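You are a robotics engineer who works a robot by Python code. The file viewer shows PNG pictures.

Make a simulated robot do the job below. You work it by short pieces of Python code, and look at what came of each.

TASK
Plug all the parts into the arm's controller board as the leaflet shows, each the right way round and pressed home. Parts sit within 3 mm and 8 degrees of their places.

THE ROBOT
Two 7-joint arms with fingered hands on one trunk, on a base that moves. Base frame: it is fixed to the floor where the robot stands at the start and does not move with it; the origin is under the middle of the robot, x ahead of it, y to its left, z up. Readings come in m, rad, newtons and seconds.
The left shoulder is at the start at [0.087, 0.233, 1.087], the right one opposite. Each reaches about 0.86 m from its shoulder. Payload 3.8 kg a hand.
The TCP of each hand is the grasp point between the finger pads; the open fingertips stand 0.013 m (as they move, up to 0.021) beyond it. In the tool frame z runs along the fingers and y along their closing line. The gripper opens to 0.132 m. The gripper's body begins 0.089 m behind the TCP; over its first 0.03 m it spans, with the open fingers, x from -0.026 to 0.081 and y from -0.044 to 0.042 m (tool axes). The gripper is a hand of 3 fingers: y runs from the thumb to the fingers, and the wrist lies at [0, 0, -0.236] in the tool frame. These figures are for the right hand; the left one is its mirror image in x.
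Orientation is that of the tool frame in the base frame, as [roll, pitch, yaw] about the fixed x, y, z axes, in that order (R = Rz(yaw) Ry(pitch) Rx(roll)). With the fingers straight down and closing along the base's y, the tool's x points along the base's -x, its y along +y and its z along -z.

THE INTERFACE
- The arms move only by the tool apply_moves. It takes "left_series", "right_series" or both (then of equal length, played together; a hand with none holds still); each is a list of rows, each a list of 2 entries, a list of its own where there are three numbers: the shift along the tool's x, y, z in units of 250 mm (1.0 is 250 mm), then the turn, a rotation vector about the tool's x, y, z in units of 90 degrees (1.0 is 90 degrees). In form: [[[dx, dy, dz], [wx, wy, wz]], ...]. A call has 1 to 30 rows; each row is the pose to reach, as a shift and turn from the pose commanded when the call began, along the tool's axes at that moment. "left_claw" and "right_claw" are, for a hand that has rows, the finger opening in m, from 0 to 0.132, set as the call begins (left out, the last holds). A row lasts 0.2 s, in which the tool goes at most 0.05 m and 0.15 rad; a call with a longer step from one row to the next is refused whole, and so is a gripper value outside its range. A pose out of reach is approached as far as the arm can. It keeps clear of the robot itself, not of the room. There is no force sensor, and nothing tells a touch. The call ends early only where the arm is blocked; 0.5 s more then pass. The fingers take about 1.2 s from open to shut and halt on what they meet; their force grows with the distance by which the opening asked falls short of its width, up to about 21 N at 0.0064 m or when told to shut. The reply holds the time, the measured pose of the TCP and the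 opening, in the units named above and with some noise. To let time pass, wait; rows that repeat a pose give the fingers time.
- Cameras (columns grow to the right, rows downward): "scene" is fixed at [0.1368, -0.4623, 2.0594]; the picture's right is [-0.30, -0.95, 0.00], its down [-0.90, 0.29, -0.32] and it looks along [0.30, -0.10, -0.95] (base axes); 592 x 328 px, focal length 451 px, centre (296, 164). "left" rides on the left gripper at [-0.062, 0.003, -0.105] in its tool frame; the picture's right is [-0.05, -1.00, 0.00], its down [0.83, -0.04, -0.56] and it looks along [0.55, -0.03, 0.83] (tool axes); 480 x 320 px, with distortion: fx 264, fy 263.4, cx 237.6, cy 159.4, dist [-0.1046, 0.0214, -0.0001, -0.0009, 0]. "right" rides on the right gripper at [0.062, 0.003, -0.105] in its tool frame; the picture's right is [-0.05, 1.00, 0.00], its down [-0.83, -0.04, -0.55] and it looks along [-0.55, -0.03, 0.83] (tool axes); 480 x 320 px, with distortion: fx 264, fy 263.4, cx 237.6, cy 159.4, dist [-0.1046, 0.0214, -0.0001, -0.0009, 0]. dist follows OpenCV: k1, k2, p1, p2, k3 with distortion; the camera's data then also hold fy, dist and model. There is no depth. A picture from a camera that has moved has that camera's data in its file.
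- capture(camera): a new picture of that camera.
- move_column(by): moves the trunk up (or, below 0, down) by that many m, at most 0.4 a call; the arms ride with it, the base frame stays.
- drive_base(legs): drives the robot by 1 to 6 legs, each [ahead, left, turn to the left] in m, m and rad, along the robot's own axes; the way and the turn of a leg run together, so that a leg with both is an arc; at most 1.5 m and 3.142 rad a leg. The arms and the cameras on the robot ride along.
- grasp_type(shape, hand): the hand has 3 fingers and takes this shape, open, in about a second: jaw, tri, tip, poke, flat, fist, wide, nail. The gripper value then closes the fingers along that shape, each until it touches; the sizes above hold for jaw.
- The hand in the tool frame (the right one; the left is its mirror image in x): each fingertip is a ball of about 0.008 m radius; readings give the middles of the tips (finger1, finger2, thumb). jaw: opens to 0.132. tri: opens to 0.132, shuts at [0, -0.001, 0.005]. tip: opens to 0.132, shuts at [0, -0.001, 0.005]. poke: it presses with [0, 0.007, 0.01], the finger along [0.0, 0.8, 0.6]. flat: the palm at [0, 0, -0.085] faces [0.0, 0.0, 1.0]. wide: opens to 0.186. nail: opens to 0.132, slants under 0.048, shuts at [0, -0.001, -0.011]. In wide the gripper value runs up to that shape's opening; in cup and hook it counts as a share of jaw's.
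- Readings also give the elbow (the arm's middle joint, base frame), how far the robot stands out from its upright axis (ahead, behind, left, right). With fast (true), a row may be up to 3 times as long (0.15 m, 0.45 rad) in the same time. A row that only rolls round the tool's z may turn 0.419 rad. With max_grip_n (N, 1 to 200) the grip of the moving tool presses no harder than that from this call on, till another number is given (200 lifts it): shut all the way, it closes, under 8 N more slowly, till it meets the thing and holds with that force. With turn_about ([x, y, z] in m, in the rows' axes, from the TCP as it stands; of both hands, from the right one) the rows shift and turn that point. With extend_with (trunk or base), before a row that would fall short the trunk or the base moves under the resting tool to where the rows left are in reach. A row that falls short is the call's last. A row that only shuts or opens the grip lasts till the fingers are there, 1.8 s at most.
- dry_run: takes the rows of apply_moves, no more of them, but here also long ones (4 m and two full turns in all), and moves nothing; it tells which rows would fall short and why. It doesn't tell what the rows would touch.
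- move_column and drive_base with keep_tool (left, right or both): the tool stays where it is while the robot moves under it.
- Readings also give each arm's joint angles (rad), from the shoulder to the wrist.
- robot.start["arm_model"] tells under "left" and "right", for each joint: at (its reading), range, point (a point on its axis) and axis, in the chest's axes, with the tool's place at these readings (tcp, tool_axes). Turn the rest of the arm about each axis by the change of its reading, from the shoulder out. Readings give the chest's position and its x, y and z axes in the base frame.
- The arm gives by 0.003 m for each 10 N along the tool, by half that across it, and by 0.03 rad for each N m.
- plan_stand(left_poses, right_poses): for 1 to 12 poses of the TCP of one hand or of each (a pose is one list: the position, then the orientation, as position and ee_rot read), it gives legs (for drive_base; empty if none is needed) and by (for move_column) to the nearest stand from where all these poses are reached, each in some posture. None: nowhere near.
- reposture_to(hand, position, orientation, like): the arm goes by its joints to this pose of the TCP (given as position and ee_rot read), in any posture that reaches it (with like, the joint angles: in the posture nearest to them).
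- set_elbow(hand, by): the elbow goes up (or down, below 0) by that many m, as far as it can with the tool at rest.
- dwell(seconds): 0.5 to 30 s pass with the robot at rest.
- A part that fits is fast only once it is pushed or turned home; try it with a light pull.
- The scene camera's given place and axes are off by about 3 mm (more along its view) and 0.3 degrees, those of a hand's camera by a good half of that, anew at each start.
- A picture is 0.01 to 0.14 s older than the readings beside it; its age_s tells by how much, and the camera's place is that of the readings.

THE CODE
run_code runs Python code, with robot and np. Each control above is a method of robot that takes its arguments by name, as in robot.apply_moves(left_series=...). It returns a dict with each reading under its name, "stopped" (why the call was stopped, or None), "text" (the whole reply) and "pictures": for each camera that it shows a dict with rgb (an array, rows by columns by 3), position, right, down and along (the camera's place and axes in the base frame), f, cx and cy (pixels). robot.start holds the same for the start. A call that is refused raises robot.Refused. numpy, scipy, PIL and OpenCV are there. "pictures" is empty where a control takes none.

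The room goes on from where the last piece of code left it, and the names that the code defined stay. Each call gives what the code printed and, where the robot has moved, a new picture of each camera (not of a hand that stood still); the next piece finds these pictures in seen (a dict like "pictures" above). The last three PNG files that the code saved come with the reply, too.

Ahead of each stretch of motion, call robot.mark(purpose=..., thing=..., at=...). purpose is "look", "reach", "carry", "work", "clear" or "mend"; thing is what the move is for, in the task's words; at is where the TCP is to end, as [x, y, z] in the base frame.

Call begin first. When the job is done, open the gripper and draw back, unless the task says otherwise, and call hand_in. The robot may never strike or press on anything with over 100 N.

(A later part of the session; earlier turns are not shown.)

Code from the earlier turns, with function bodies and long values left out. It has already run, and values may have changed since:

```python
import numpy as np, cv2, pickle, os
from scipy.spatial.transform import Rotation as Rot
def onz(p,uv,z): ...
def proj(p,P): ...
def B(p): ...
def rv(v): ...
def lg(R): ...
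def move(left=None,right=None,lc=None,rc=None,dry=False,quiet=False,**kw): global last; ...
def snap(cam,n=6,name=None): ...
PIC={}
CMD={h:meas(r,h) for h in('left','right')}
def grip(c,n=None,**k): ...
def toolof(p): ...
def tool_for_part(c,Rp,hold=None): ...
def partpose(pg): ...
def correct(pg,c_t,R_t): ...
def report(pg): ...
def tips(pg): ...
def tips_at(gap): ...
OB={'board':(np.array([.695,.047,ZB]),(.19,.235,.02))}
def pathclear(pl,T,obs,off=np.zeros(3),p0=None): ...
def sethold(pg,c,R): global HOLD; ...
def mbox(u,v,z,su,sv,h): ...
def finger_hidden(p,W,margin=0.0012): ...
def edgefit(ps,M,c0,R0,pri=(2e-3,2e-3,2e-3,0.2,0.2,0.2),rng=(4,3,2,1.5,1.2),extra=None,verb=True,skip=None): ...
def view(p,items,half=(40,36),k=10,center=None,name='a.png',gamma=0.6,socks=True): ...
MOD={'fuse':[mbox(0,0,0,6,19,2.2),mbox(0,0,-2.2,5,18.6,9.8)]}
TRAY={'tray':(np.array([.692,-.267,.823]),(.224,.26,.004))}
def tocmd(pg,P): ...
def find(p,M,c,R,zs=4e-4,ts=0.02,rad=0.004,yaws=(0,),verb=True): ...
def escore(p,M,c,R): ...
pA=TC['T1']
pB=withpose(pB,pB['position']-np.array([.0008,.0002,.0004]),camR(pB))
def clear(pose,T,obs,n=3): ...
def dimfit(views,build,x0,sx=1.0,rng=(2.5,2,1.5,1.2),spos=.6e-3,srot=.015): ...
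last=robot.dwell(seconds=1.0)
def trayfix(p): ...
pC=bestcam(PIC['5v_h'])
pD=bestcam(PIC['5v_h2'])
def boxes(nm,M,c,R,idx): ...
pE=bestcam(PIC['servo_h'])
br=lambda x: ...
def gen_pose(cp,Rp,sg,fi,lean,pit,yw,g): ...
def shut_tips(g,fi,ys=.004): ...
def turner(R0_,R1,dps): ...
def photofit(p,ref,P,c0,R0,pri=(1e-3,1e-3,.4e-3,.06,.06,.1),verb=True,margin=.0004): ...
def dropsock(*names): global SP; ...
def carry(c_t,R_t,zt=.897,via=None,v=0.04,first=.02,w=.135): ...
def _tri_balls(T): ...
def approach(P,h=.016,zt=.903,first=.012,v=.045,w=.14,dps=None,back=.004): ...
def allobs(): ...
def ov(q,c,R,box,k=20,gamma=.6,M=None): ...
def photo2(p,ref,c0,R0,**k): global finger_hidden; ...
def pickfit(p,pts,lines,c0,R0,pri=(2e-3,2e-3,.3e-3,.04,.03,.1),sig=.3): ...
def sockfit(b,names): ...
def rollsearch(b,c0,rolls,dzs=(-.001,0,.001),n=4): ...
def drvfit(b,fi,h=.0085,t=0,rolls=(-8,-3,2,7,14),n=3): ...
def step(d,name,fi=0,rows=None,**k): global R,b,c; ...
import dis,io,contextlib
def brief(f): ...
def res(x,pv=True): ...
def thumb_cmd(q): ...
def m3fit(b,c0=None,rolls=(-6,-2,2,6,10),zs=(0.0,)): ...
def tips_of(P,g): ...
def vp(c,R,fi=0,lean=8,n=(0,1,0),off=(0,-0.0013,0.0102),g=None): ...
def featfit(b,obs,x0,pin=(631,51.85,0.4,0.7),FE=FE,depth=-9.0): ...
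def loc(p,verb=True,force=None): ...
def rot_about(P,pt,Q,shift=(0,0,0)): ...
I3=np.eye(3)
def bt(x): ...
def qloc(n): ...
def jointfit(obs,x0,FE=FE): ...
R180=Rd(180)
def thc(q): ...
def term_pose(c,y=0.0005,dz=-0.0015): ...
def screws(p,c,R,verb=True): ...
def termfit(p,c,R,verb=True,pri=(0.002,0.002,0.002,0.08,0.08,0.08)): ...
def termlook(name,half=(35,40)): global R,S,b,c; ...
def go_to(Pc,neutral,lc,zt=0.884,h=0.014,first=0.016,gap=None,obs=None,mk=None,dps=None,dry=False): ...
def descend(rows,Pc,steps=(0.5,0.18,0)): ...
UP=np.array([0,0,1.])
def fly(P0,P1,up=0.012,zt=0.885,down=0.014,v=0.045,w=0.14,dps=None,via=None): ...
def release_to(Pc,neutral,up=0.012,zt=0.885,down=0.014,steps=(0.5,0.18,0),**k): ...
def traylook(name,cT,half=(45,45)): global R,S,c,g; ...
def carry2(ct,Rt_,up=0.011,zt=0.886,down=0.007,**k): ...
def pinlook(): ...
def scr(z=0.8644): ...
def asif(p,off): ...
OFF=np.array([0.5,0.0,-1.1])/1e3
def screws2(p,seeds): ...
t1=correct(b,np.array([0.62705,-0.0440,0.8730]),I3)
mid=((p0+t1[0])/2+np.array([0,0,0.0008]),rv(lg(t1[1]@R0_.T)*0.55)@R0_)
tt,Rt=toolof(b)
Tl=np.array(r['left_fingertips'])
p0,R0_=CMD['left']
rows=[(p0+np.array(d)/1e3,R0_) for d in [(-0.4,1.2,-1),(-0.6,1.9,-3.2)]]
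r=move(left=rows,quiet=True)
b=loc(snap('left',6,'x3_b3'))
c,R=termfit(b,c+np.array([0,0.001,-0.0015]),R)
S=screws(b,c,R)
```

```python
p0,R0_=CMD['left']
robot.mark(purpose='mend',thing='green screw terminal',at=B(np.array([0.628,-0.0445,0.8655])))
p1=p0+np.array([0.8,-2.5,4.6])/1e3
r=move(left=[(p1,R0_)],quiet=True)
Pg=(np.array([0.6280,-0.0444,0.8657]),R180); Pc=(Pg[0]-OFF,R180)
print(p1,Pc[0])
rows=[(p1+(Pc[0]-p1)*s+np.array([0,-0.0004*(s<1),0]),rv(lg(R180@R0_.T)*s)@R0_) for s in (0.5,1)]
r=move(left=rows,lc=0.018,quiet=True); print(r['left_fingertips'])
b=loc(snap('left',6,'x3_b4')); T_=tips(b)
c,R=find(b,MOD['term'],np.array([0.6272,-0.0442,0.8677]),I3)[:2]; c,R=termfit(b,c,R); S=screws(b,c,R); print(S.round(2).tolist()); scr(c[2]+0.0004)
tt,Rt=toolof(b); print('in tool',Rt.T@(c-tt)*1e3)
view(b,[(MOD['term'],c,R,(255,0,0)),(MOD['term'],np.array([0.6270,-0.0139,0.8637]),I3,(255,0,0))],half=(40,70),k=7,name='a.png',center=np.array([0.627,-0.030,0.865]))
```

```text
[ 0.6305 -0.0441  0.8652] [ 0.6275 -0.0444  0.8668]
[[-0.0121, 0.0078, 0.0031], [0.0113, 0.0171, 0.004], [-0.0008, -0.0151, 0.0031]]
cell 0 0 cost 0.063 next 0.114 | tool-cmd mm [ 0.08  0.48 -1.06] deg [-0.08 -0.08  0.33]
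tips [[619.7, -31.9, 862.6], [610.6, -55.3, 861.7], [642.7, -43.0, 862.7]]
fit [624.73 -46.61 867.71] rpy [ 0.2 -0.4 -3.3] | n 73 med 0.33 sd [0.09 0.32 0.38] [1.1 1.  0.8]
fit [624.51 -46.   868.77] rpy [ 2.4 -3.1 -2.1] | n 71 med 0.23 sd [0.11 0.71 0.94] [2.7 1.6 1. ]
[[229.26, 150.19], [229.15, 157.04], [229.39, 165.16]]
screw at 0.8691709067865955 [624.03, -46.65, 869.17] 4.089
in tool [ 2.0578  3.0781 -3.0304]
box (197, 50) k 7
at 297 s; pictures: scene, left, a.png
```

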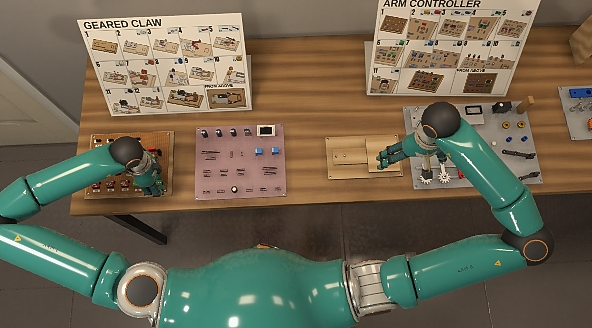

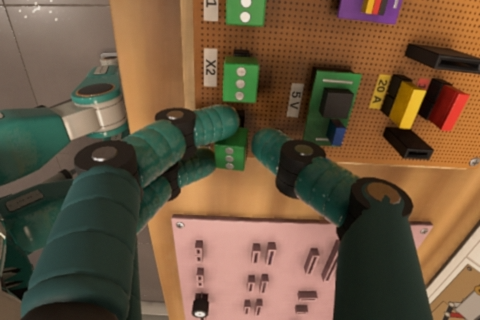

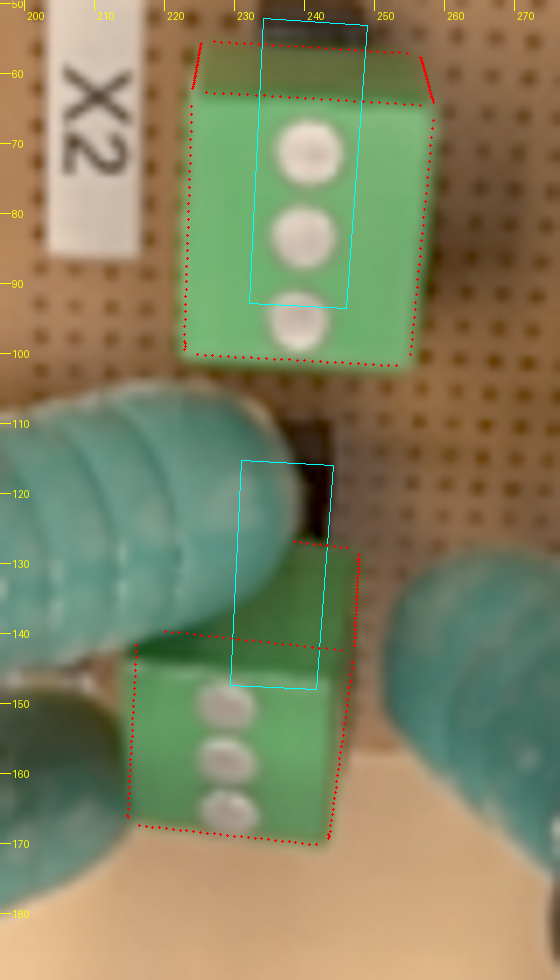

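```python
def termsearch(b,zs=(0.867,0.8685),rolls=(0,6,12,18),pits=(-10,-5,0,5),u=0.62705,v=-0.0439):
    best=[]
    for z in zs:
      for pit in pits:
        for roll in rolls:
            Rq=rv(np.radians([roll,pit,0])); cc=np.array([u,v,z-0.020])+Rq@np.array([0,0,0.020])
            c_,R_=termfit(b,cc,Rq,verb=False,pri=(0.001,0.001,0.001,0.05,0.05,0.05))
            best.append((escore(b,MOD['term'],c_,R_),c_,R_))
    best.sort(key=lambda x:-x[0])
    for s,c_,R_ in best[:5]: print(round(s,3),np.round(c_*1e3,2),np.round(Rot.from_matrix(R_).as_euler('xyz',degrees=True),1),'pins',np.round((c_+R_@np.array([0,0,-0.020]))*1e3,1))
    return best[0][1:]
b=loc(snap('left',6,'x3_b5')); print(last['left_fingertips'])
c,R=termsearch(b)
view(b,[(MOD['term'],c,R,(255,0,0))],half=(32,40),k=11,name='a.png')
```

```text
cell 0 0 cost 0.059 next 0.108 | tool-cmd mm [ 0.08  0.48 -1.06] deg [-0.08 -0.08  0.33]
[[-0.0121, 0.0078, 0.0031], [0.0113, 0.0171, 0.004], [-0.0008, -0.0151, 0.0031]]
1.012 [623.89 -48.22 867.17] [ 11.5 -10.1   1.8] pins [627.2 -44.1 847.9]
1.01 [623.87 -47.71 867.94] [12.  -9.9  1.9] pins [627.1 -43.5 848.7]
0.982 [624.37 -47.45 868.39] [12.4 -5.2 -0.6] pins [626.2 -43.2 848.9]
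0.978 [624.53 -48.23 867.21] [11.8 -4.  -1.4] pins [626.  -44.2 847.7]
0.914 [623.91 -48.91 867.19] [ 16.8 -10.    1.3] pins [627.1 -43.  848.3]
box (197, 112) k 11
at 297 s; pictures: a.png
```

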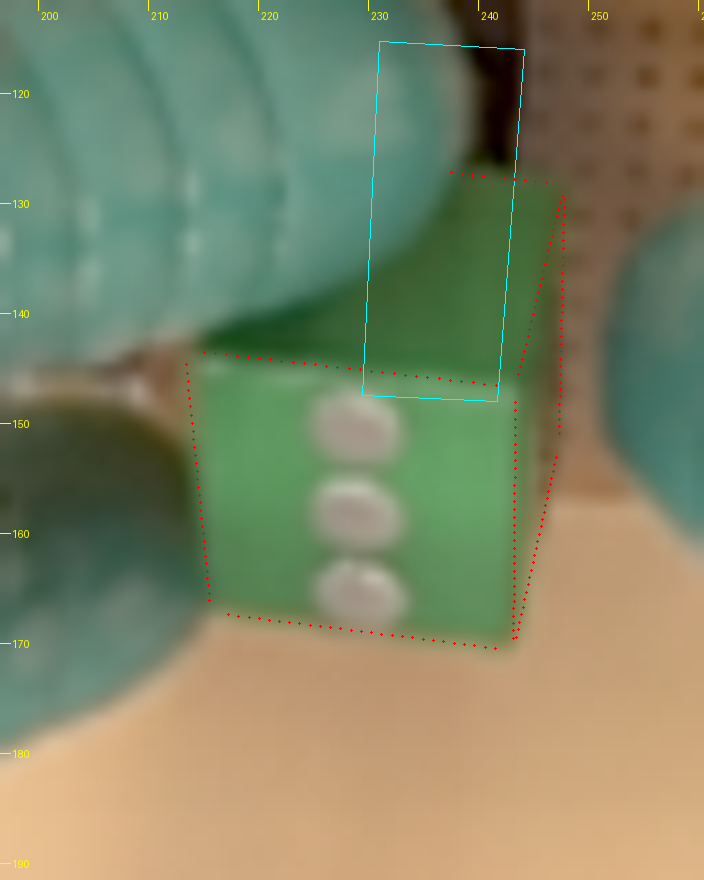

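```python
p0,R0_=CMD['left']
p1=p0+np.array([-2.2,1.3,0.3])/1e3
r=move(left=[(p1,R0_),(p1,R0_)],lc=0.022,quiet=True); print(r['left_fingertips'],r['left_opening'])
b=loc(snap('left',6,'x3_b6')); T_=tips(b)
c,R=termsearch(b)
S=screws(b,c,R); print(S.round(2).tolist(),proj(b,c+np.array([[0,0.005,0.0004],[0,0,0.0004],[0,-0.005,0.0004]])@R.T).round(2).tolist())
view(b,[(MOD['term'],c,R,(255,0,0))],half=(32,40),k=11,name='a.png')
```

```text
[[-0.0124, 0.0198, 0.0067], [0.0125, 0.0189, 0.0053], [0.0004, -0.02, 0.0044]] 0.0231
cell 0 0 cost 0.064 next 0.135 | tool-cmd mm [ 0.3   0.15 -1.28] deg [-0.13  0.02  0.23]
tips [[605.8, -30.6, 859.1], [606.7, -55.5, 860.6], [645.6, -43.3, 861.4]]
1.04 [624.15 -47.95 867.6 ] [12.4 -8.2 -0.3] pins [627.  -43.7 848.3]
1.039 [624.03 -47.92 867.63] [12.2 -9.7  0.9] pins [627.2 -43.6 848.4]
1.035 [624.02 -47.53 868.25] [12.4 -9.4  0.9] pins [627.2 -43.2 849. ]
1.034 [624.05 -48.53 866.69] [13.3 -9.8  0.3] pins [627.3 -43.9 847.5]
1.032 [624.17 -47.57 868.2 ] [12.7 -7.3 -0.9] pins [626.7 -43.2 848.8]
[[233.16, 152.72], [233.22, 159.49], [233.17, 167.02]] [[233.64, 152.34], [233.45, 160.01], [233.27, 167.25]]
box (201, 114) k 11
at 298 s; pictures: scene, left, a.png
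```

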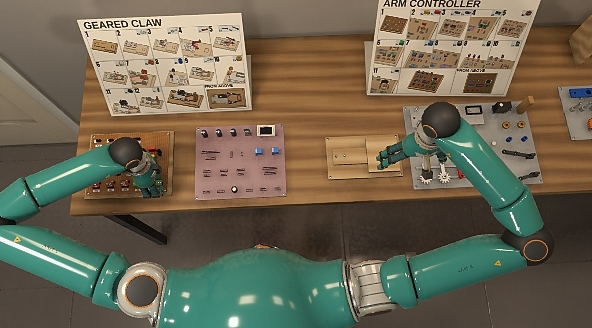

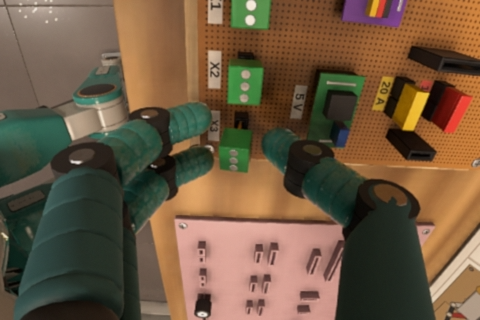

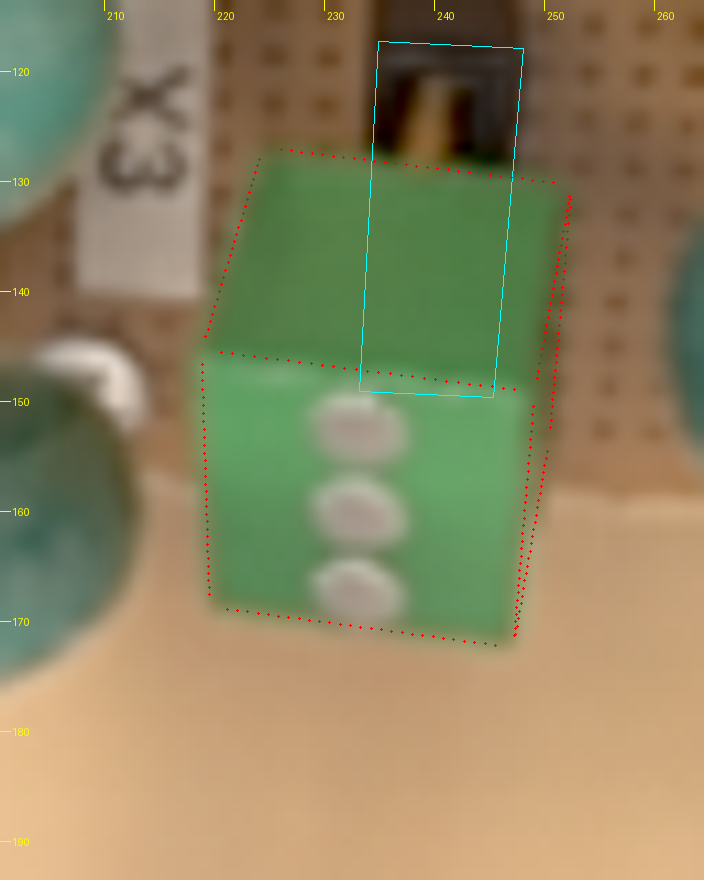

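```python
c,R=np.array([0.62405,-0.0480,0.8675]),rv(np.radians([12.6,0,0]))@rv(np.radians([0,-9,0]))
Rg=rv(np.radians([12,0,0]))@rv(np.radians([0,-7.5,0]))@R180
Pg=(c-Rg@np.array([-0.0007,0.0008,-0.0013]),Rg)
print(tips_of(Pg,0.039),clear(Pg,tips_at(0.039),OB),clear(Pg,tips_at(0.025),OB))
Pc=tocmd(b,Pg); p0,R0_=CMD['left']
rows=[(p0+(Pc[0]-p0)*s,rv(lg(Pc[1]@R0_.T)*s)@R0_) for s in (0.5,1)]
print(pathclear(rows,tips_at(0.039),boxes('t',MOD['term'],c,R,[0]),off=OFF))
r=move(left=rows,quiet=True)
b=loc(snap('left',6,'x3_b7')); T_=tips(b)
b6=qloc('x3_b6')
c,R=edgefit([b,b6],MOD['term'],c,R,pri=(0.002,0.002,0.002,0.08,0.08,0.08),rng=(3,2,1.5,1.2))[:2]
tt,Rt=toolof(b); print('in tool',Rt.T@(c-tt)*1e3,'rel',np.round((T_-c)@R*1e3,1).tolist())
S=screws(b,c,R); print(S.round(2).tolist())
view(b,[(MOD['term'],c,R,(255,0,0))],half=(40,40),k=11,name='a.png')
```

```text
[[607.4, -35.2, 861.6], [607.4, -58.7, 856.6], [645.9, -48.3, 865.3]] [(3.5, 'board', 'f2'), (9.1, '5V', 'th'), (10.3, 'X30', 'f2')] [(4.4, 'board', 'f2'), (5.1, 'X30', 'f2'), (6.6, 't2', 'f1')]
((2.3, 't0', 'f2'), (2.9, 't0', 'f1'))
cell 0 0 cost 0.107 next 0.160 | tool-cmd mm [ 0.26  0.6  -1.3 ] deg [-0.11 -0.15  0.03]
tips [[607.6, -34.9, 860.7], [606.9, -58.5, 856.0], [645.4, -48.1, 864.4]]
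fit [623.99 -47.86 867.83] rpy [12.6 -9.6  0.6] | n 276 med 0.31 sd [0.05 0.12 0.24] [0.5 0.5 0.4]
in tool [-0.4658  0.7557 -1.7045] rel [[-17.2, 11.9, -7.1], [-18.9, -12.2, -6.3], [20.5, -1.9, -6.7]]
[[235.76, 140.49], [235.65, 149.99], [235.57, 159.15]]
box (194, 106) k 11
at 299 s; pictures: scene, left, a.png
```

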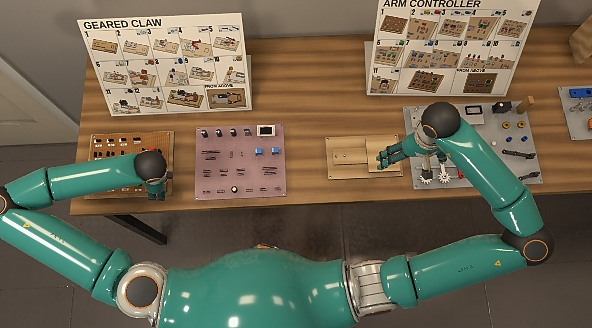

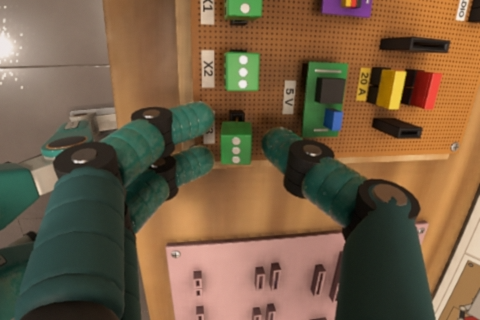

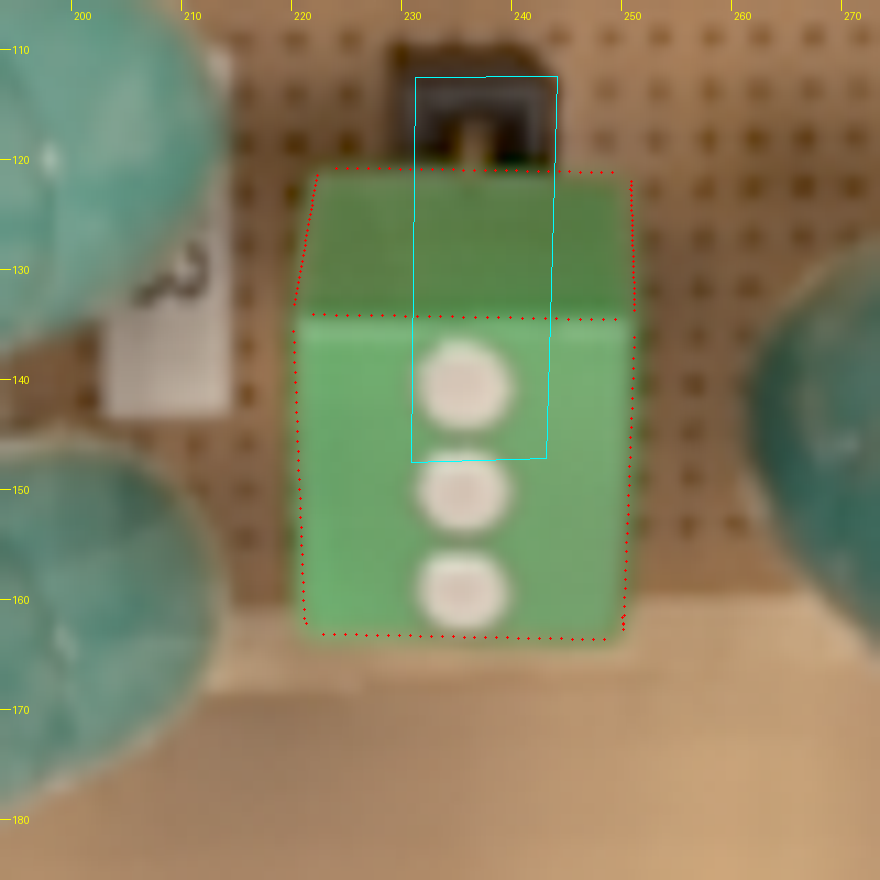

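```python
r=grip(0.0,14)
b=loc(snap('left',6,'x3_b8')); T_=tips(b)
c,R=termfit(b,c,R)
tt,Rt=toolof(b); print('in tool',Rt.T@(c-tt)*1e3,'rel',np.round((T_-c)@R*1e3,1).tolist())
S=screws(b,c,R); print(S.round(2).tolist())
view(b,[(MOD['term'],c,R,(255,0,0))],half=(40,40),k=11,name='a.png')
```

```text
t 299.8 stopped None chest [0.1853, -0.3912, 1.0754]
left T [ 0.6251 -0.047   0.8677] err mm [0.3 1.5 0.2] rot err deg [-0.07 -0.07  0.1 ] open 0.009 q [2.201, 1.574, -1.73, 2.456, -1.637, 1.449, 1.318]
tips [[-0.0122, 0.0136, 0.0046], [0.0122, 0.0131, 0.0053], [-0.0002, -0.0126, 0.0043]]
cell 0 0 cost 0.105 next 0.157 | tool-cmd mm [ 0.05  0.63 -1.41] deg [-0.16 -0.    0.01]
tips [[611.9, -34.7, 862.4], [612.4, -58.4, 856.7], [637.8, -47.3, 863.5]]
fit [624.41 -47.92 868.69] rpy [13.3 -8.  -0. ] | n 109 med 0.13 sd [0.1  0.21 0.64] [0.6 1.3 0.5]
in tool [-0.5831  0.0166 -2.5765] rel [[-13.2, 11.9, -7.4], [-13.5, -12.5, -7.5], [12.6, -0.9, -6.9]]
[[237.38, 141.15], [237.06, 150.6], [236.84, 159.6]]
box (196, 107) k 11
at 300 s; pictures: scene, left, a.png
```

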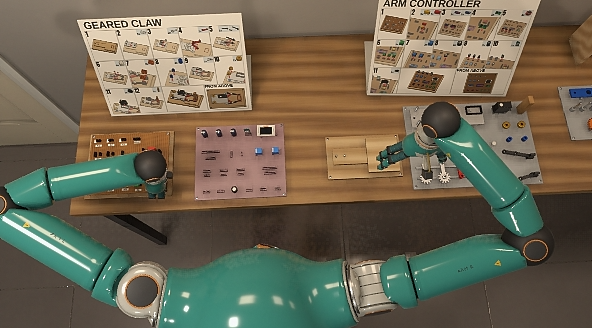

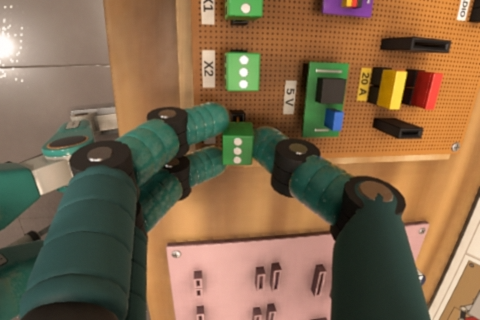

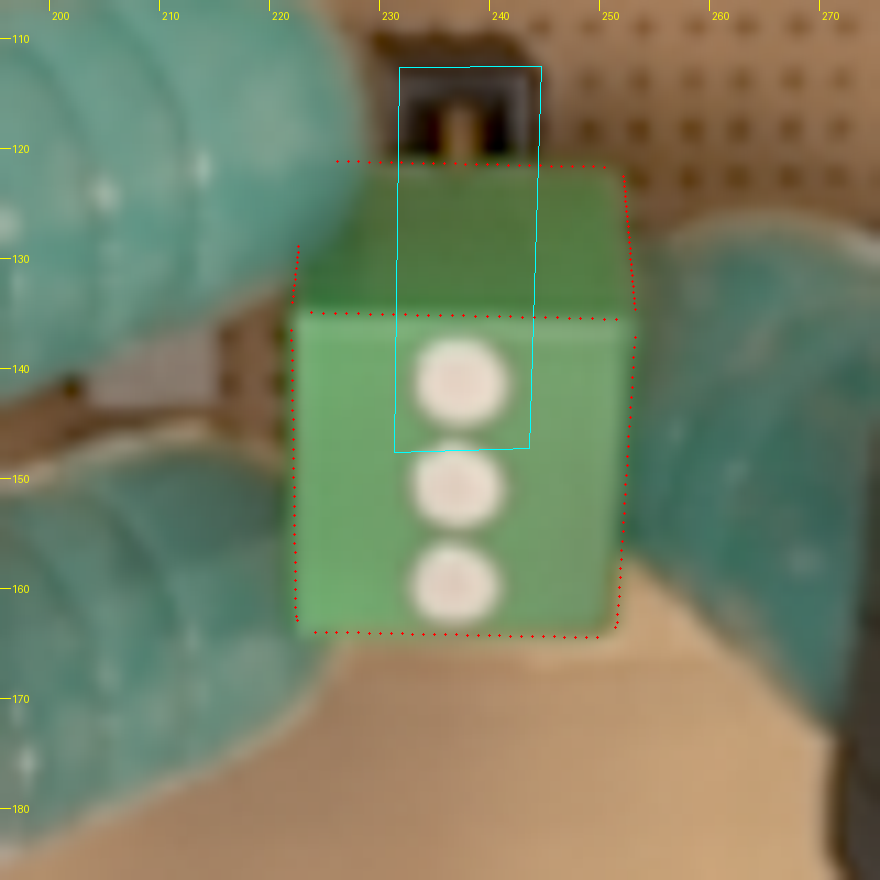

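```python
c,R=np.array([0.62445,-0.0480,0.8682]),rv(np.radians([13,-8,0]))
sethold(b,c,R)
q=np.array([0,0,-0.0205]); A0=c+R@q; A1=np.array([0.62705,-0.04395,0.8700])+q
rows=[]
for s in (0.3,0.7,1.0):
    Rs_=rv(lg(R)*(1-s)); A=A0+(A1-A0)*s
    rows.append(tocmd(b,tool_for_part(A-Rs_@q,Rs_)))
r=move(left=rows,quiet=True); print(r['left_fingertips'])
termlook('x3_b9'); scr(c[2]+0.0004)
```

```text
[[-0.012, 0.013, 0.0067], [0.0122, 0.0131, 0.0053], [0.0003, -0.0119, 0.004]]
cell 0 0 cost 0.056 next 0.111 | tool-cmd mm [ 0.28  0.76 -2.25] deg [ 0.02 -0.38  0.1 ]
part [627.27 -43.82 869.16] [ 0.2 -0.4  0.1]
screws [[235.25, 141.4], [234.99, 150.65], [234.75, 159.43]]
fit [626.07 -43.3  870.07] rpy [ 1.8 -3.7  1.8] | n 109 med 0.22 sd [0.08 0.37 0.64] [0.6 0.9 0.7]
box (199, 105) k 11
screw at 0.8704708667683981 [626.24, -43.34, 870.47] 4.797
at 301 s; pictures: scene, left, a.png
```

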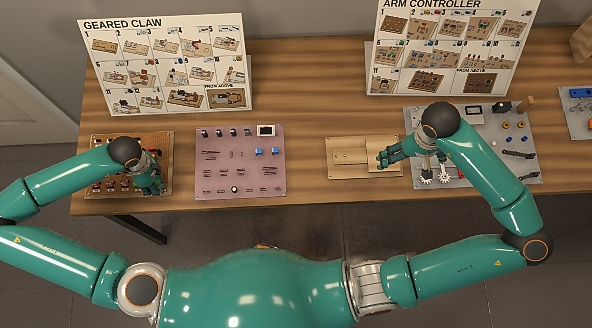

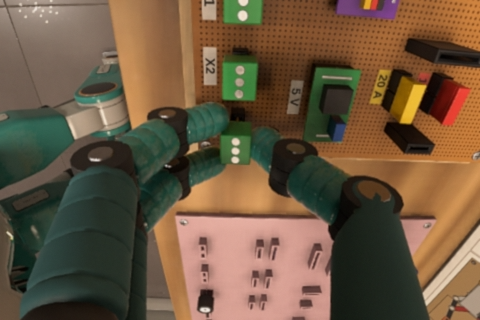

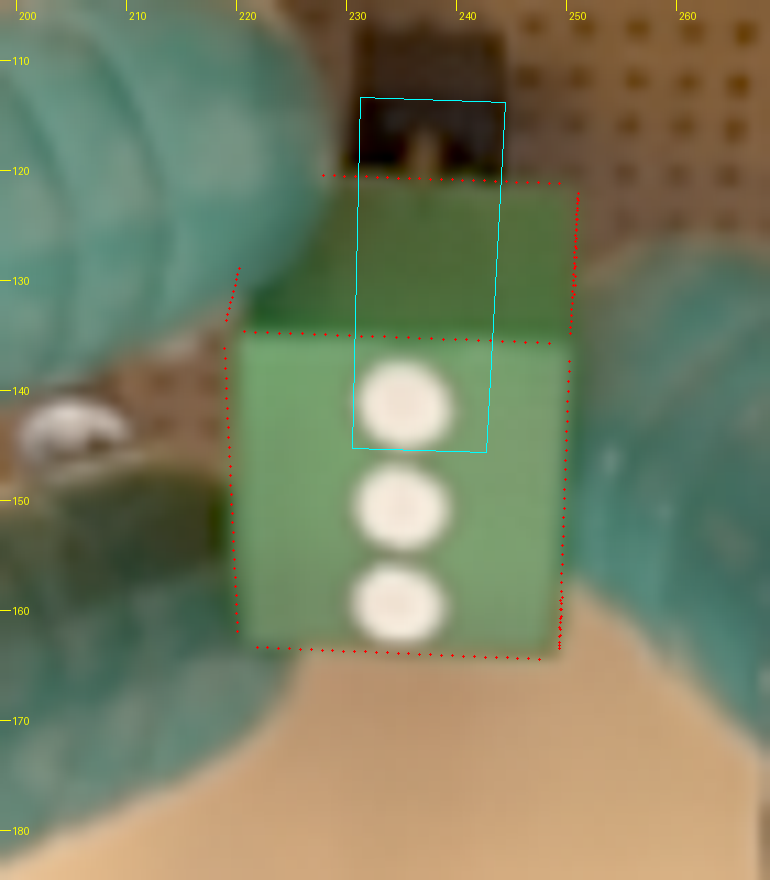

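```python
c,R=np.array([0.62618,-0.0436,0.8697]),rv(np.radians([2,-3,0.5]))
sethold(b,c,R)
t1=correct(b,np.array([0.6271,-0.0440,0.8697]),I3)
robot.mark(purpose='work',thing='green screw terminal',at=B(t1[0]-np.array([0,0,0.007])))
rows=[(t1[0]+np.array(d)/1e3,t1[1]) for d in [(0,0.1,-1.7),(0,0.3,-4.2),(0.1,0.5,-7)]]
r=move(left=rows,lc=0.0,max_grip_n=17,quiet=True); print(r['left_fingertips'])
termlook('x3_b10'); scr(c[2]+0.0004)
```

```text
[[-0.0115, 0.0122, 0.004], [0.0116, 0.0119, 0.0048], [0.0003, -0.0119, 0.004]]
cell 0 0 cost 0.049 next 0.102 | tool-cmd mm [0.68 0.8  2.56] deg [-0.02  0.07  0.07]
part [627.61 -43.46 867.52] [-0.   0.4 -0. ]
screws [[234.55, 143.07], [234.24, 152.39], [233.99, 161.27]]
fit [627.31 -43.   869.43] rpy [-0.1 -2.2  1.4] | n 112 med 0.29 sd [0.07 0.41 0.64] [0.7 1.2 0.6]
box (199, 106) k 11
screw at 0.869832851071246 [627.5, -43.05, 869.83] 4.926
at 302 s; pictures: scene, left, a.png
```

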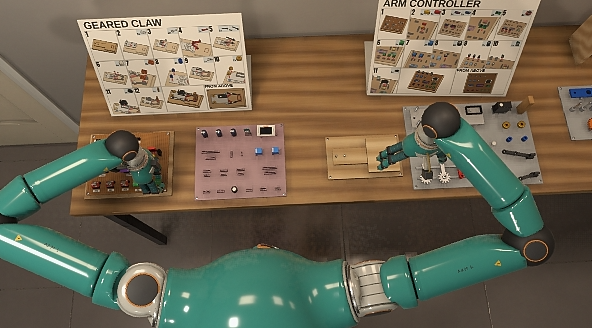

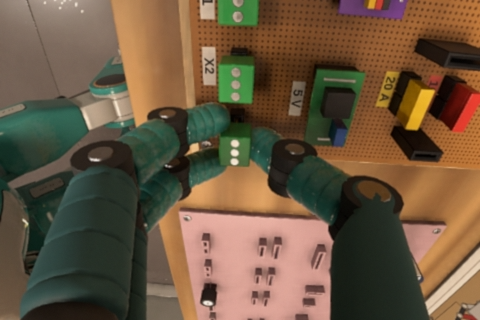

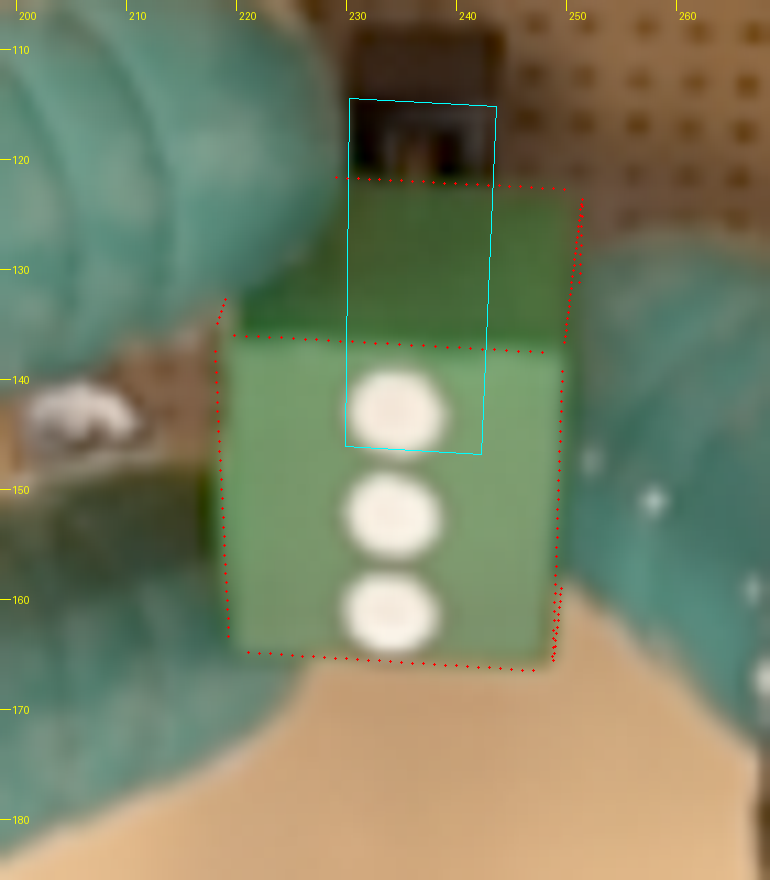

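```python
p0,R0_=CMD['left']
rows=[(p0+np.array(d)/1e3,R0_) for d in [(-0.3,-0.6,-3),(-0.2,-0.6,-6.7),(-0.1,-0.4,-10.3)]]
r=move(left=rows,quiet=True); print(r['left_fingertips'])
termlook('x3_b11'); X=scr()
```

```text
[[-0.0115, 0.0126, 0.0054], [0.0116, 0.0119, 0.0048], [-0.0002, -0.0107, 0.0038]]
cell 0 0 cost 0.050 next 0.105 | tool-cmd mm [0.8  0.83 7.47] deg [ 0.09 -0.29  0.07]
part [627.62 -43.84 862.13] [ 0.1  0.1 -0. ]
screws [[233.29, 143.67], [232.99, 153.06], [232.67, 161.99]]
fit [626.84 -43.77 863.98] rpy [-0.1 -2.6  1.2] | n 113 med 0.17 sd [0.06 0.36 0.57] [0.6 0.8 0.5]
box (198, 107) k 11
screw at 0.8644 [626.95, -43.86, 864.4] 4.978
at 303 s; pictures: scene, left, a.png
```

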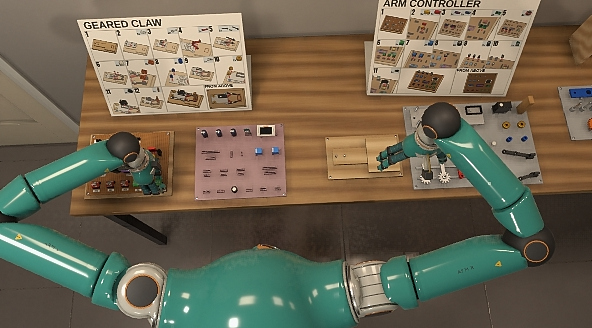

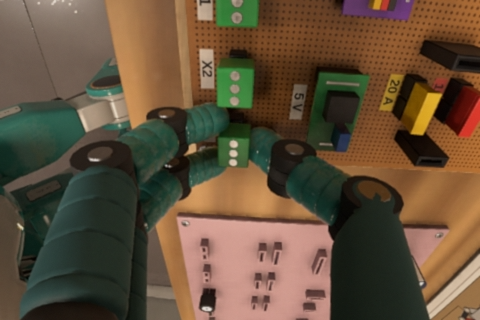

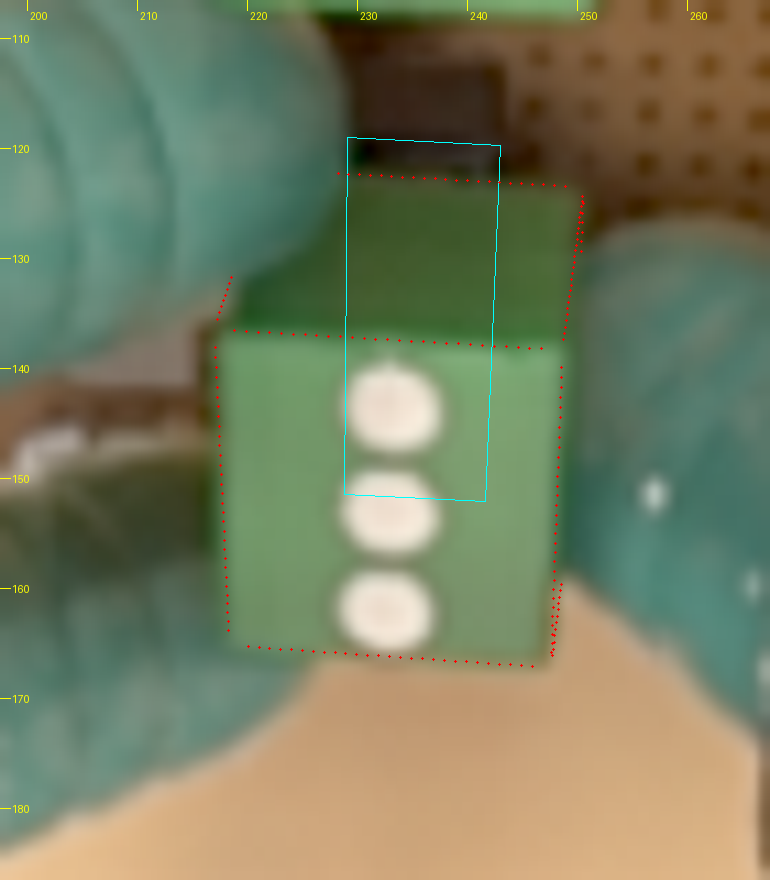

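```python
p0,R0_=CMD['left']
rows=[(p0+np.array(d)/1e3,R0_) for d in [(0,0,4.5),(0,-0.1,8.6),(0,-0.2,11.9)]]
r=move(left=rows,quiet=True)
termlook('x3_b12'); scr()
OB['t3']=(np.array([0.6271,-0.0439,0.8636]),np.array([0.0136,0.0156,0.0136]))
b7=qloc('x3_b7'); b1=qloc('x3_b1')
for nm,v,ps in (('X2',-0.0139,[b,b7,b1,qloc('x2_b3')]),('X1',0.0161,[qloc('x2_b3'),qloc('x1_b4'),qloc('x3_b0')])):
    print(nm,end=' '); edgefit(ps,MOD['term'],np.array([0.627,v,0.8637]),I3,pri=(0.002,0.002,0.002,0.08,0.08,0.08),rng=(3,2,1.5,1.2))
print('X2 now',end=' ');edgefit([b,b7,b1],MOD['term'],np.array([0.627,-0.0139,0.8637]),I3,pri=(0.002,0.002,0.002,0.08,0.08,0.08),rng=(3,2,1.5,1.2))
print(MOD['relay'],TRAY['K1'],TRAY['K2'])
```

```text
cell 0 0 cost 0.047 next 0.099 | tool-cmd mm [ 0.4   1.18 -2.39] deg [0.09 0.05 0.05]
part [627.24 -43.68 864.17] [ 0.1  0.4 -0.1]
screws [[234.77, 141.82], [234.4, 151.17], [234.13, 159.96]]
fit [626.96 -43.47 864.66] rpy [-0.2 -2.6  0.9] | n 113 med 0.19 sd [0.07 0.36 0.57] [0.6 0.8 0.7]
box (199, 105) k 11
screw at 0.8644 [627.06, -44.07, 864.4] 4.976
X2 fit [626.88 -13.96 863.71] rpy [-0.  -2.3  0.7] | n 525 med 0.29 sd [0.04 0.05 0.14] [0.3 0.3 0.3]
X1 fit [627.03  16.03 863.83] rpy [ 1.2 -2.2  0.2] | n 282 med 0.37 sd [0.06 0.08 0.24] [0.4 0.5 0.4]
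X2 now fit [626.98 -13.9  864.12] rpy [ 0.1 -2.   0.3] | n 428 med 0.28 sd [0.04 0.05 0.17] [0.4 0.3 0.3]
[('box', array([0., 0., 0.]), array([0.0153, 0.0188, 0.0153])), ('box', array([0.    , 0.0068, 0.0002]), array([0.013 , 0.0038, 0.0002]))] (array([ 0.712 , -0.3225,  0.847 ]), array([0.0155, 0.019 , 0.024 ]), array([[1., 0., 0.],
       [0., 1., 0.],
       [0., 0., 1.]])) (array([ 0.712 , -0.3705,  0.847 ]), array([0.0155, 0.019 , 0.024 ]), array([[1., 0., 0.],
       [0., 1., 0.],
       [0., 0., 1.]]))
at 304 s; pictures: scene, a.png
```

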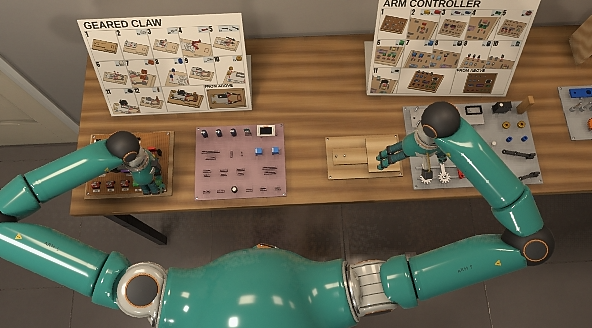

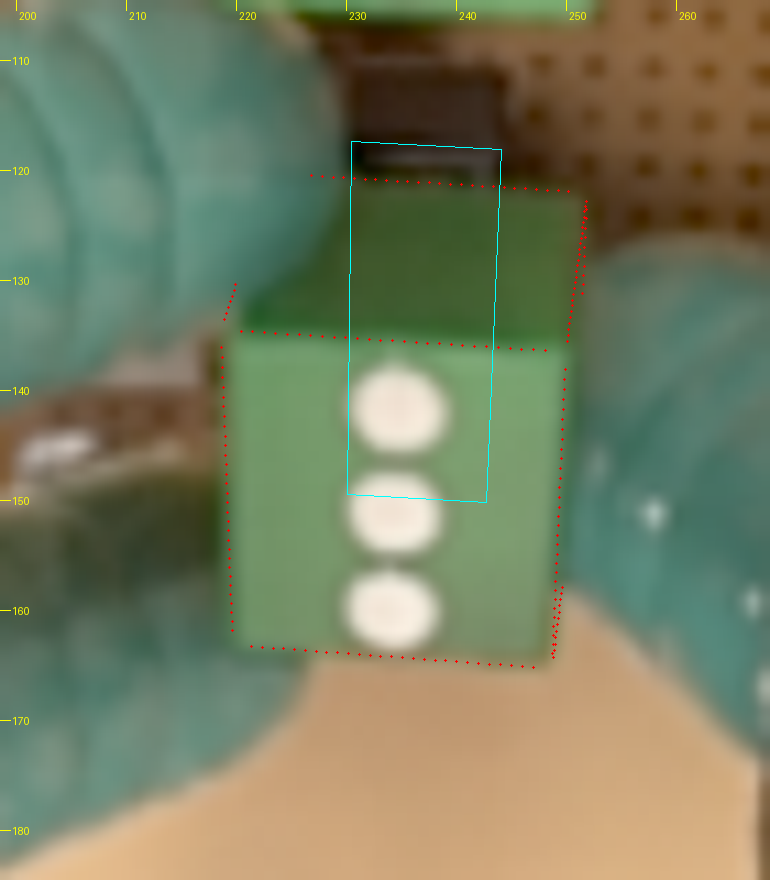

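```python
def box_pose(c,x=-0.0005,y=0.0006,z=-0.0025,R=None):
    R=R180 if R is None else R
    return (np.array(c)-R@np.array([x,y,z]),R)
cK=np.array([0.7125,-0.3222,0.847])
Pg=box_pose(cK); OFFT=np.array([1.3,0,-2.7])/1e3; Pc=(Pg[0]-OFFT,Pg[1])
rows=release_to(Pc,(0,0.4,-1.3),up=0.013,zt=0.887,down=0.014,steps=())
print([np.round(p[0]*1e3,1).tolist() for p in rows]); print(pathclear(rows[1:],tips_at(0.037),allobs(),off=OFF,p0=rows[0]),clear(Pg,tips_at(0.037),TRAY))
robot.mark(purpose='reach',thing='relay',at=B(Pg[0]))
r=move(left=rows,lc=0.020,quiet=True); print(r['stopped'],r['left_fingertips'])
g=trayfix(snap('left',6,'k1_h')); tt,Rt=toolof(g); print('tool-cmd',(tt-CMD['left'][0])*1e3)
c,R=find(g,MOD['relay'],cK,I3)[:2]
edgefit([g],MOD['relay'],c,I3,pri=(0.003,0.003,0.003,0.01,0.01,0.03),rng=(3,2,1.5,1.2))
c2,R2=find(g,MOD['relay'],cK+np.array([0,-0.048,0]),I3)[:2]
view(g,[(MOD['relay'],c,R,(255,0,0))],half=(45,45),k=10,name='a.png',socks=False)
```

```text
[[627.8, -45.2, 862.6], [627.8, -45.2, 867.1], [627.8, -45.2, 875.6], [629.8, -51.8, 880.9], [638.6, -80.9, 886.9], [651.3, -122.8, 887.0], [664.0, -164.9, 887.0], [676.8, -207.0, 887.0], [689.5, -249.0, 886.9], [700.9, -286.8, 884.4], [709.0, -313.3, 877.2], [711.5, -321.7, 866.0], [711.8, -322.7, 861.2]]
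((1.6, 't3_b', 'f1'), (4.3, 'K1', 'f1')) [(0.6, 'K1', 'f1'), (5.5, 'tray', 'f1'), (18.6, 'hnf', 'f2')]
None [[-0.0119, 0.0183, 0.0049], [0.0116, 0.0173, 0.0054], [0.0003, -0.0193, 0.0041]]
tool-cmd [ 0.2609  0.076  -0.3325]
fit [ 712.02 -322.23  846.62] rpy [-0.2 -0.2  1.1] | n 166 med 0.28 sd [0.09 0.18 0.35] [0.5 0.8 0.6]
fit [ 712.22 -323.16  844.68] rpy [0.1 0.1 0.8] | n 172 med 0.16 sd [0.07 0.29 0.59] [0.4 0.5 0.5]
fit [ 711.94 -370.22  846.73] rpy [ 0.6 -0.2  0.3] | n 183 med 0.24 sd [0.09 0.31 0.35] [0.5 0.8 0.7]
box (192, 84) k 10
at 307 s; pictures: scene, left, a.png
```

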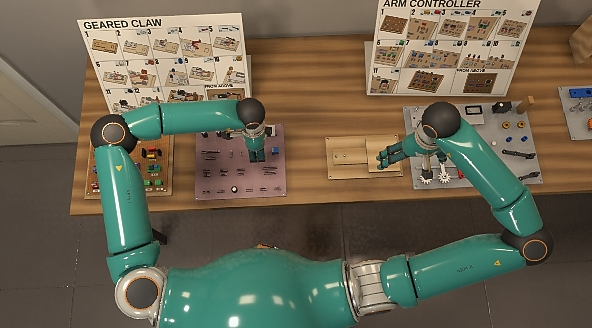

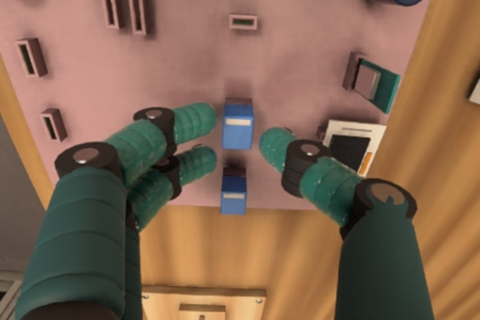

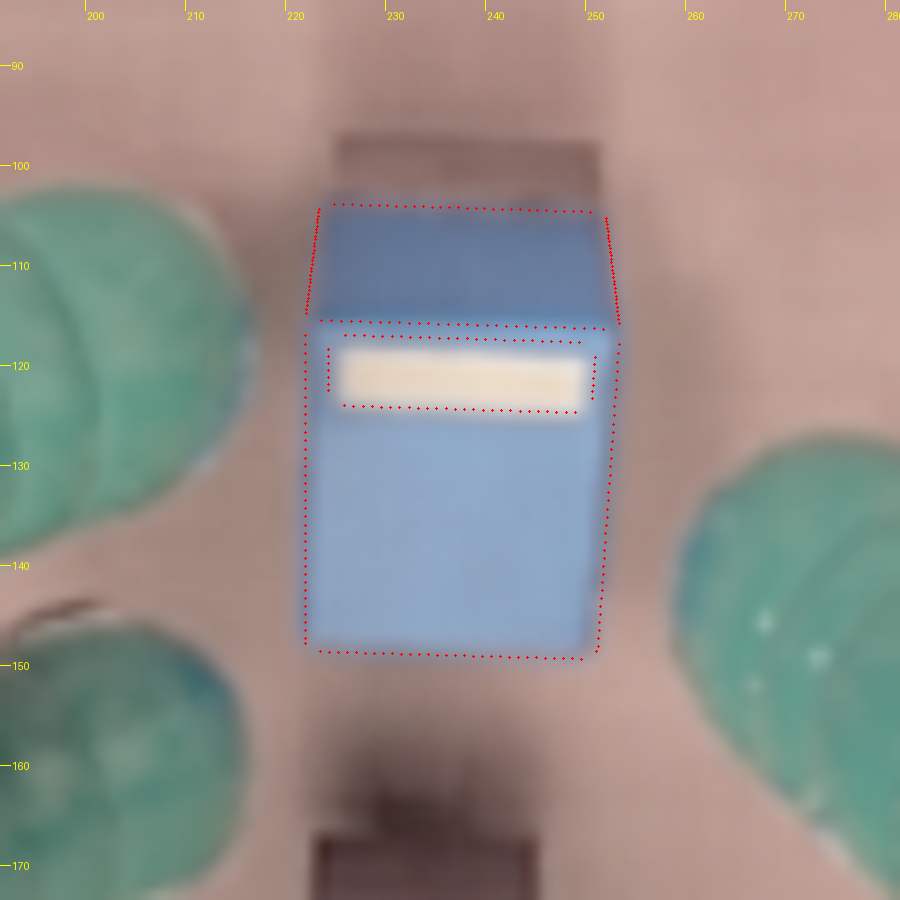

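```python
def brel(x): return [mbox(0,0,0,x[0],x[1],x[2]),mbox(0,x[3],0.2,x[4],x[5],0.2)]
gs={n:trayfix(PIC[n]) for n in ('x1_h','x1_g0','x2_g0')}
views=[]
for p in [g,pA,pB,pC,pD,pE]+list(gs.values()):
    for v in (-0.3222,-0.3702):
        X=np.array([[0.712,v,0.846]]); uv=proj(p,X)[0]
        if 20<uv[0]<460 and 20<uv[1]<300 and not finger_hidden(p,X)[0]:
            with contextlib.redirect_stdout(io.StringIO()): cc,RR=find(p,MOD['relay'],np.array([0.712,v,0.8468]),I3)[:2]
            views.append((p,cc,I3)); print(np.round(uv),np.round(cc*1e3,2),np.round(p['position']*1e3))
M_,ps_=dimfit(views,brel,[15.3,18.8,15.3,6.4,12,3.4])
view(g,[(M_,*ps_[0],(255,0,0))],half=(35,40),k=11,name='a.png',socks=False)
```

```text
[237. 132.] [ 711.82 -322.28  846.52] [ 709. -260.  965.]
[233. 203.] [ 711.95 -370.37  846.55] [ 709. -260.  965.]
[266. 232.] [ 712.07 -322.64  846.74] [ 689. -222. 1040.]
[264. 283.] [ 712.01 -370.99  846.76] [ 689. -222. 1040.]
[273. 293.] [ 711.75 -322.92  846.58] [ 652. -147.  947.]
[300. 221.] [ 712.21 -322.29  846.63] [ 584. -371.  968.]
[228. 218.] [ 712.02 -370.32  846.63] [ 584. -371.  968.]
[416. 190.] [ 712.5  -322.27  846.56] [ 600. -230.  961.]
[427. 204.] [ 712.63 -322.26  846.43] [ 600. -230.  949.]
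[394. 257.] [ 715.86 -366.14  846.79] [ 600. -230.  949.]
[421. 217.] [ 712.06 -369.8   846.63] [ 602. -268.  947.]
dims [14.99, 18.61, 15.18, 6.51, 12.29, 3.38]
   [ 712.02 -322.25  846.48] [0.  0.  0.1]
   [ 711.96 -370.32  846.52] [0.  0.  0.1]
   [ 712.12 -322.63  846.75] [-0.   0.1 -0. ]
   [ 712.09 -370.95  846.76] [-0.  -0.  -0.1]
   [ 711.71 -322.89  846.5 ] [0. 0. 0.]
   [ 712.17 -322.32  846.6 ] [-0.1 -0.1  0. ]
   [ 711.98 -370.33  846.59] [ 0.  0. -0.]
   [ 712.56 -322.1   846.47] [ 0.1  0.  -0.1]
   [ 712.68 -322.14  846.33] [ 0.1  0.  -0. ]
   [ 715.88 -366.12  846.79] [ 0. -0. -0.]
   [ 712.12 -369.69  846.56] [-0.1  0.  -0. ]
box (202, 89) k 11
at 307 s; pictures: a.png
```

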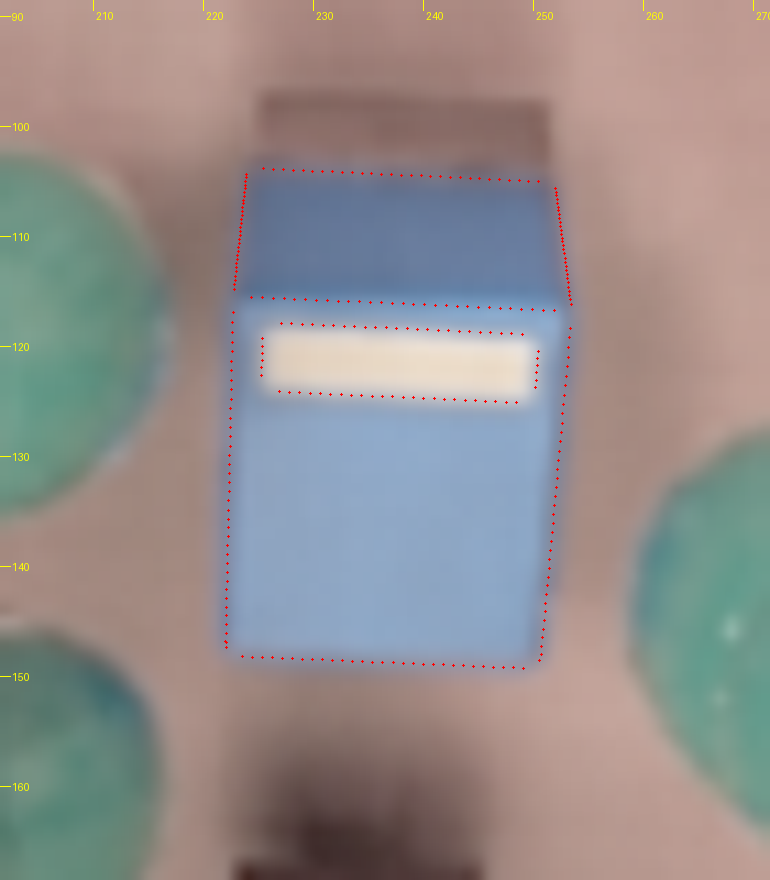

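```python
MOD['relay']=M_
def mfit(p,key,c,R,verb=True,pri=(0.002,0.002,0.002,0.08,0.08,0.08)):
    return edgefit([p],MOD[key],c,R,pri=pri,rng=(3,2,1.5,1.2),verb=verb)[:2]
def intool(p,c):
    tt,Rt=toolof(p); print('tool-cmd',np.round((tt-p['cmd'][0])*1e3,2),'in tool',np.round(Rt.T@(c-tt)*1e3,2))
cK=np.array([0.71203,-0.32225,0.8465])
Pg=box_pose(cK,x=-0.0002); Pc=tocmd(g,Pg)
rows=descend([CMD['left']],Pc,(0.55,0.18,0))[1:]
r=move(left=rows,quiet=True)
g=trayfix(snap('left',6,'k1_g0')); c,R=mfit(g,'relay',cK,I3); intool(g,c)
view(g,[(MOD['relay'],c,R,(255,0,0))],half=(40,40),k=10,name='a.png',socks=False)
```

```text
fit [ 712.27 -322.25  846.21] rpy [-5.9  3.7 -0.6] | n 65 med 0.21 sd [0.2  0.91 1.69] [1.  1.  1.2]
tool-cmd [3.74 1.39 5.78] in tool [1.1  3.85 3.9 ]
box (189, 101) k 10
at 308 s; pictures: scene, left, a.png
```

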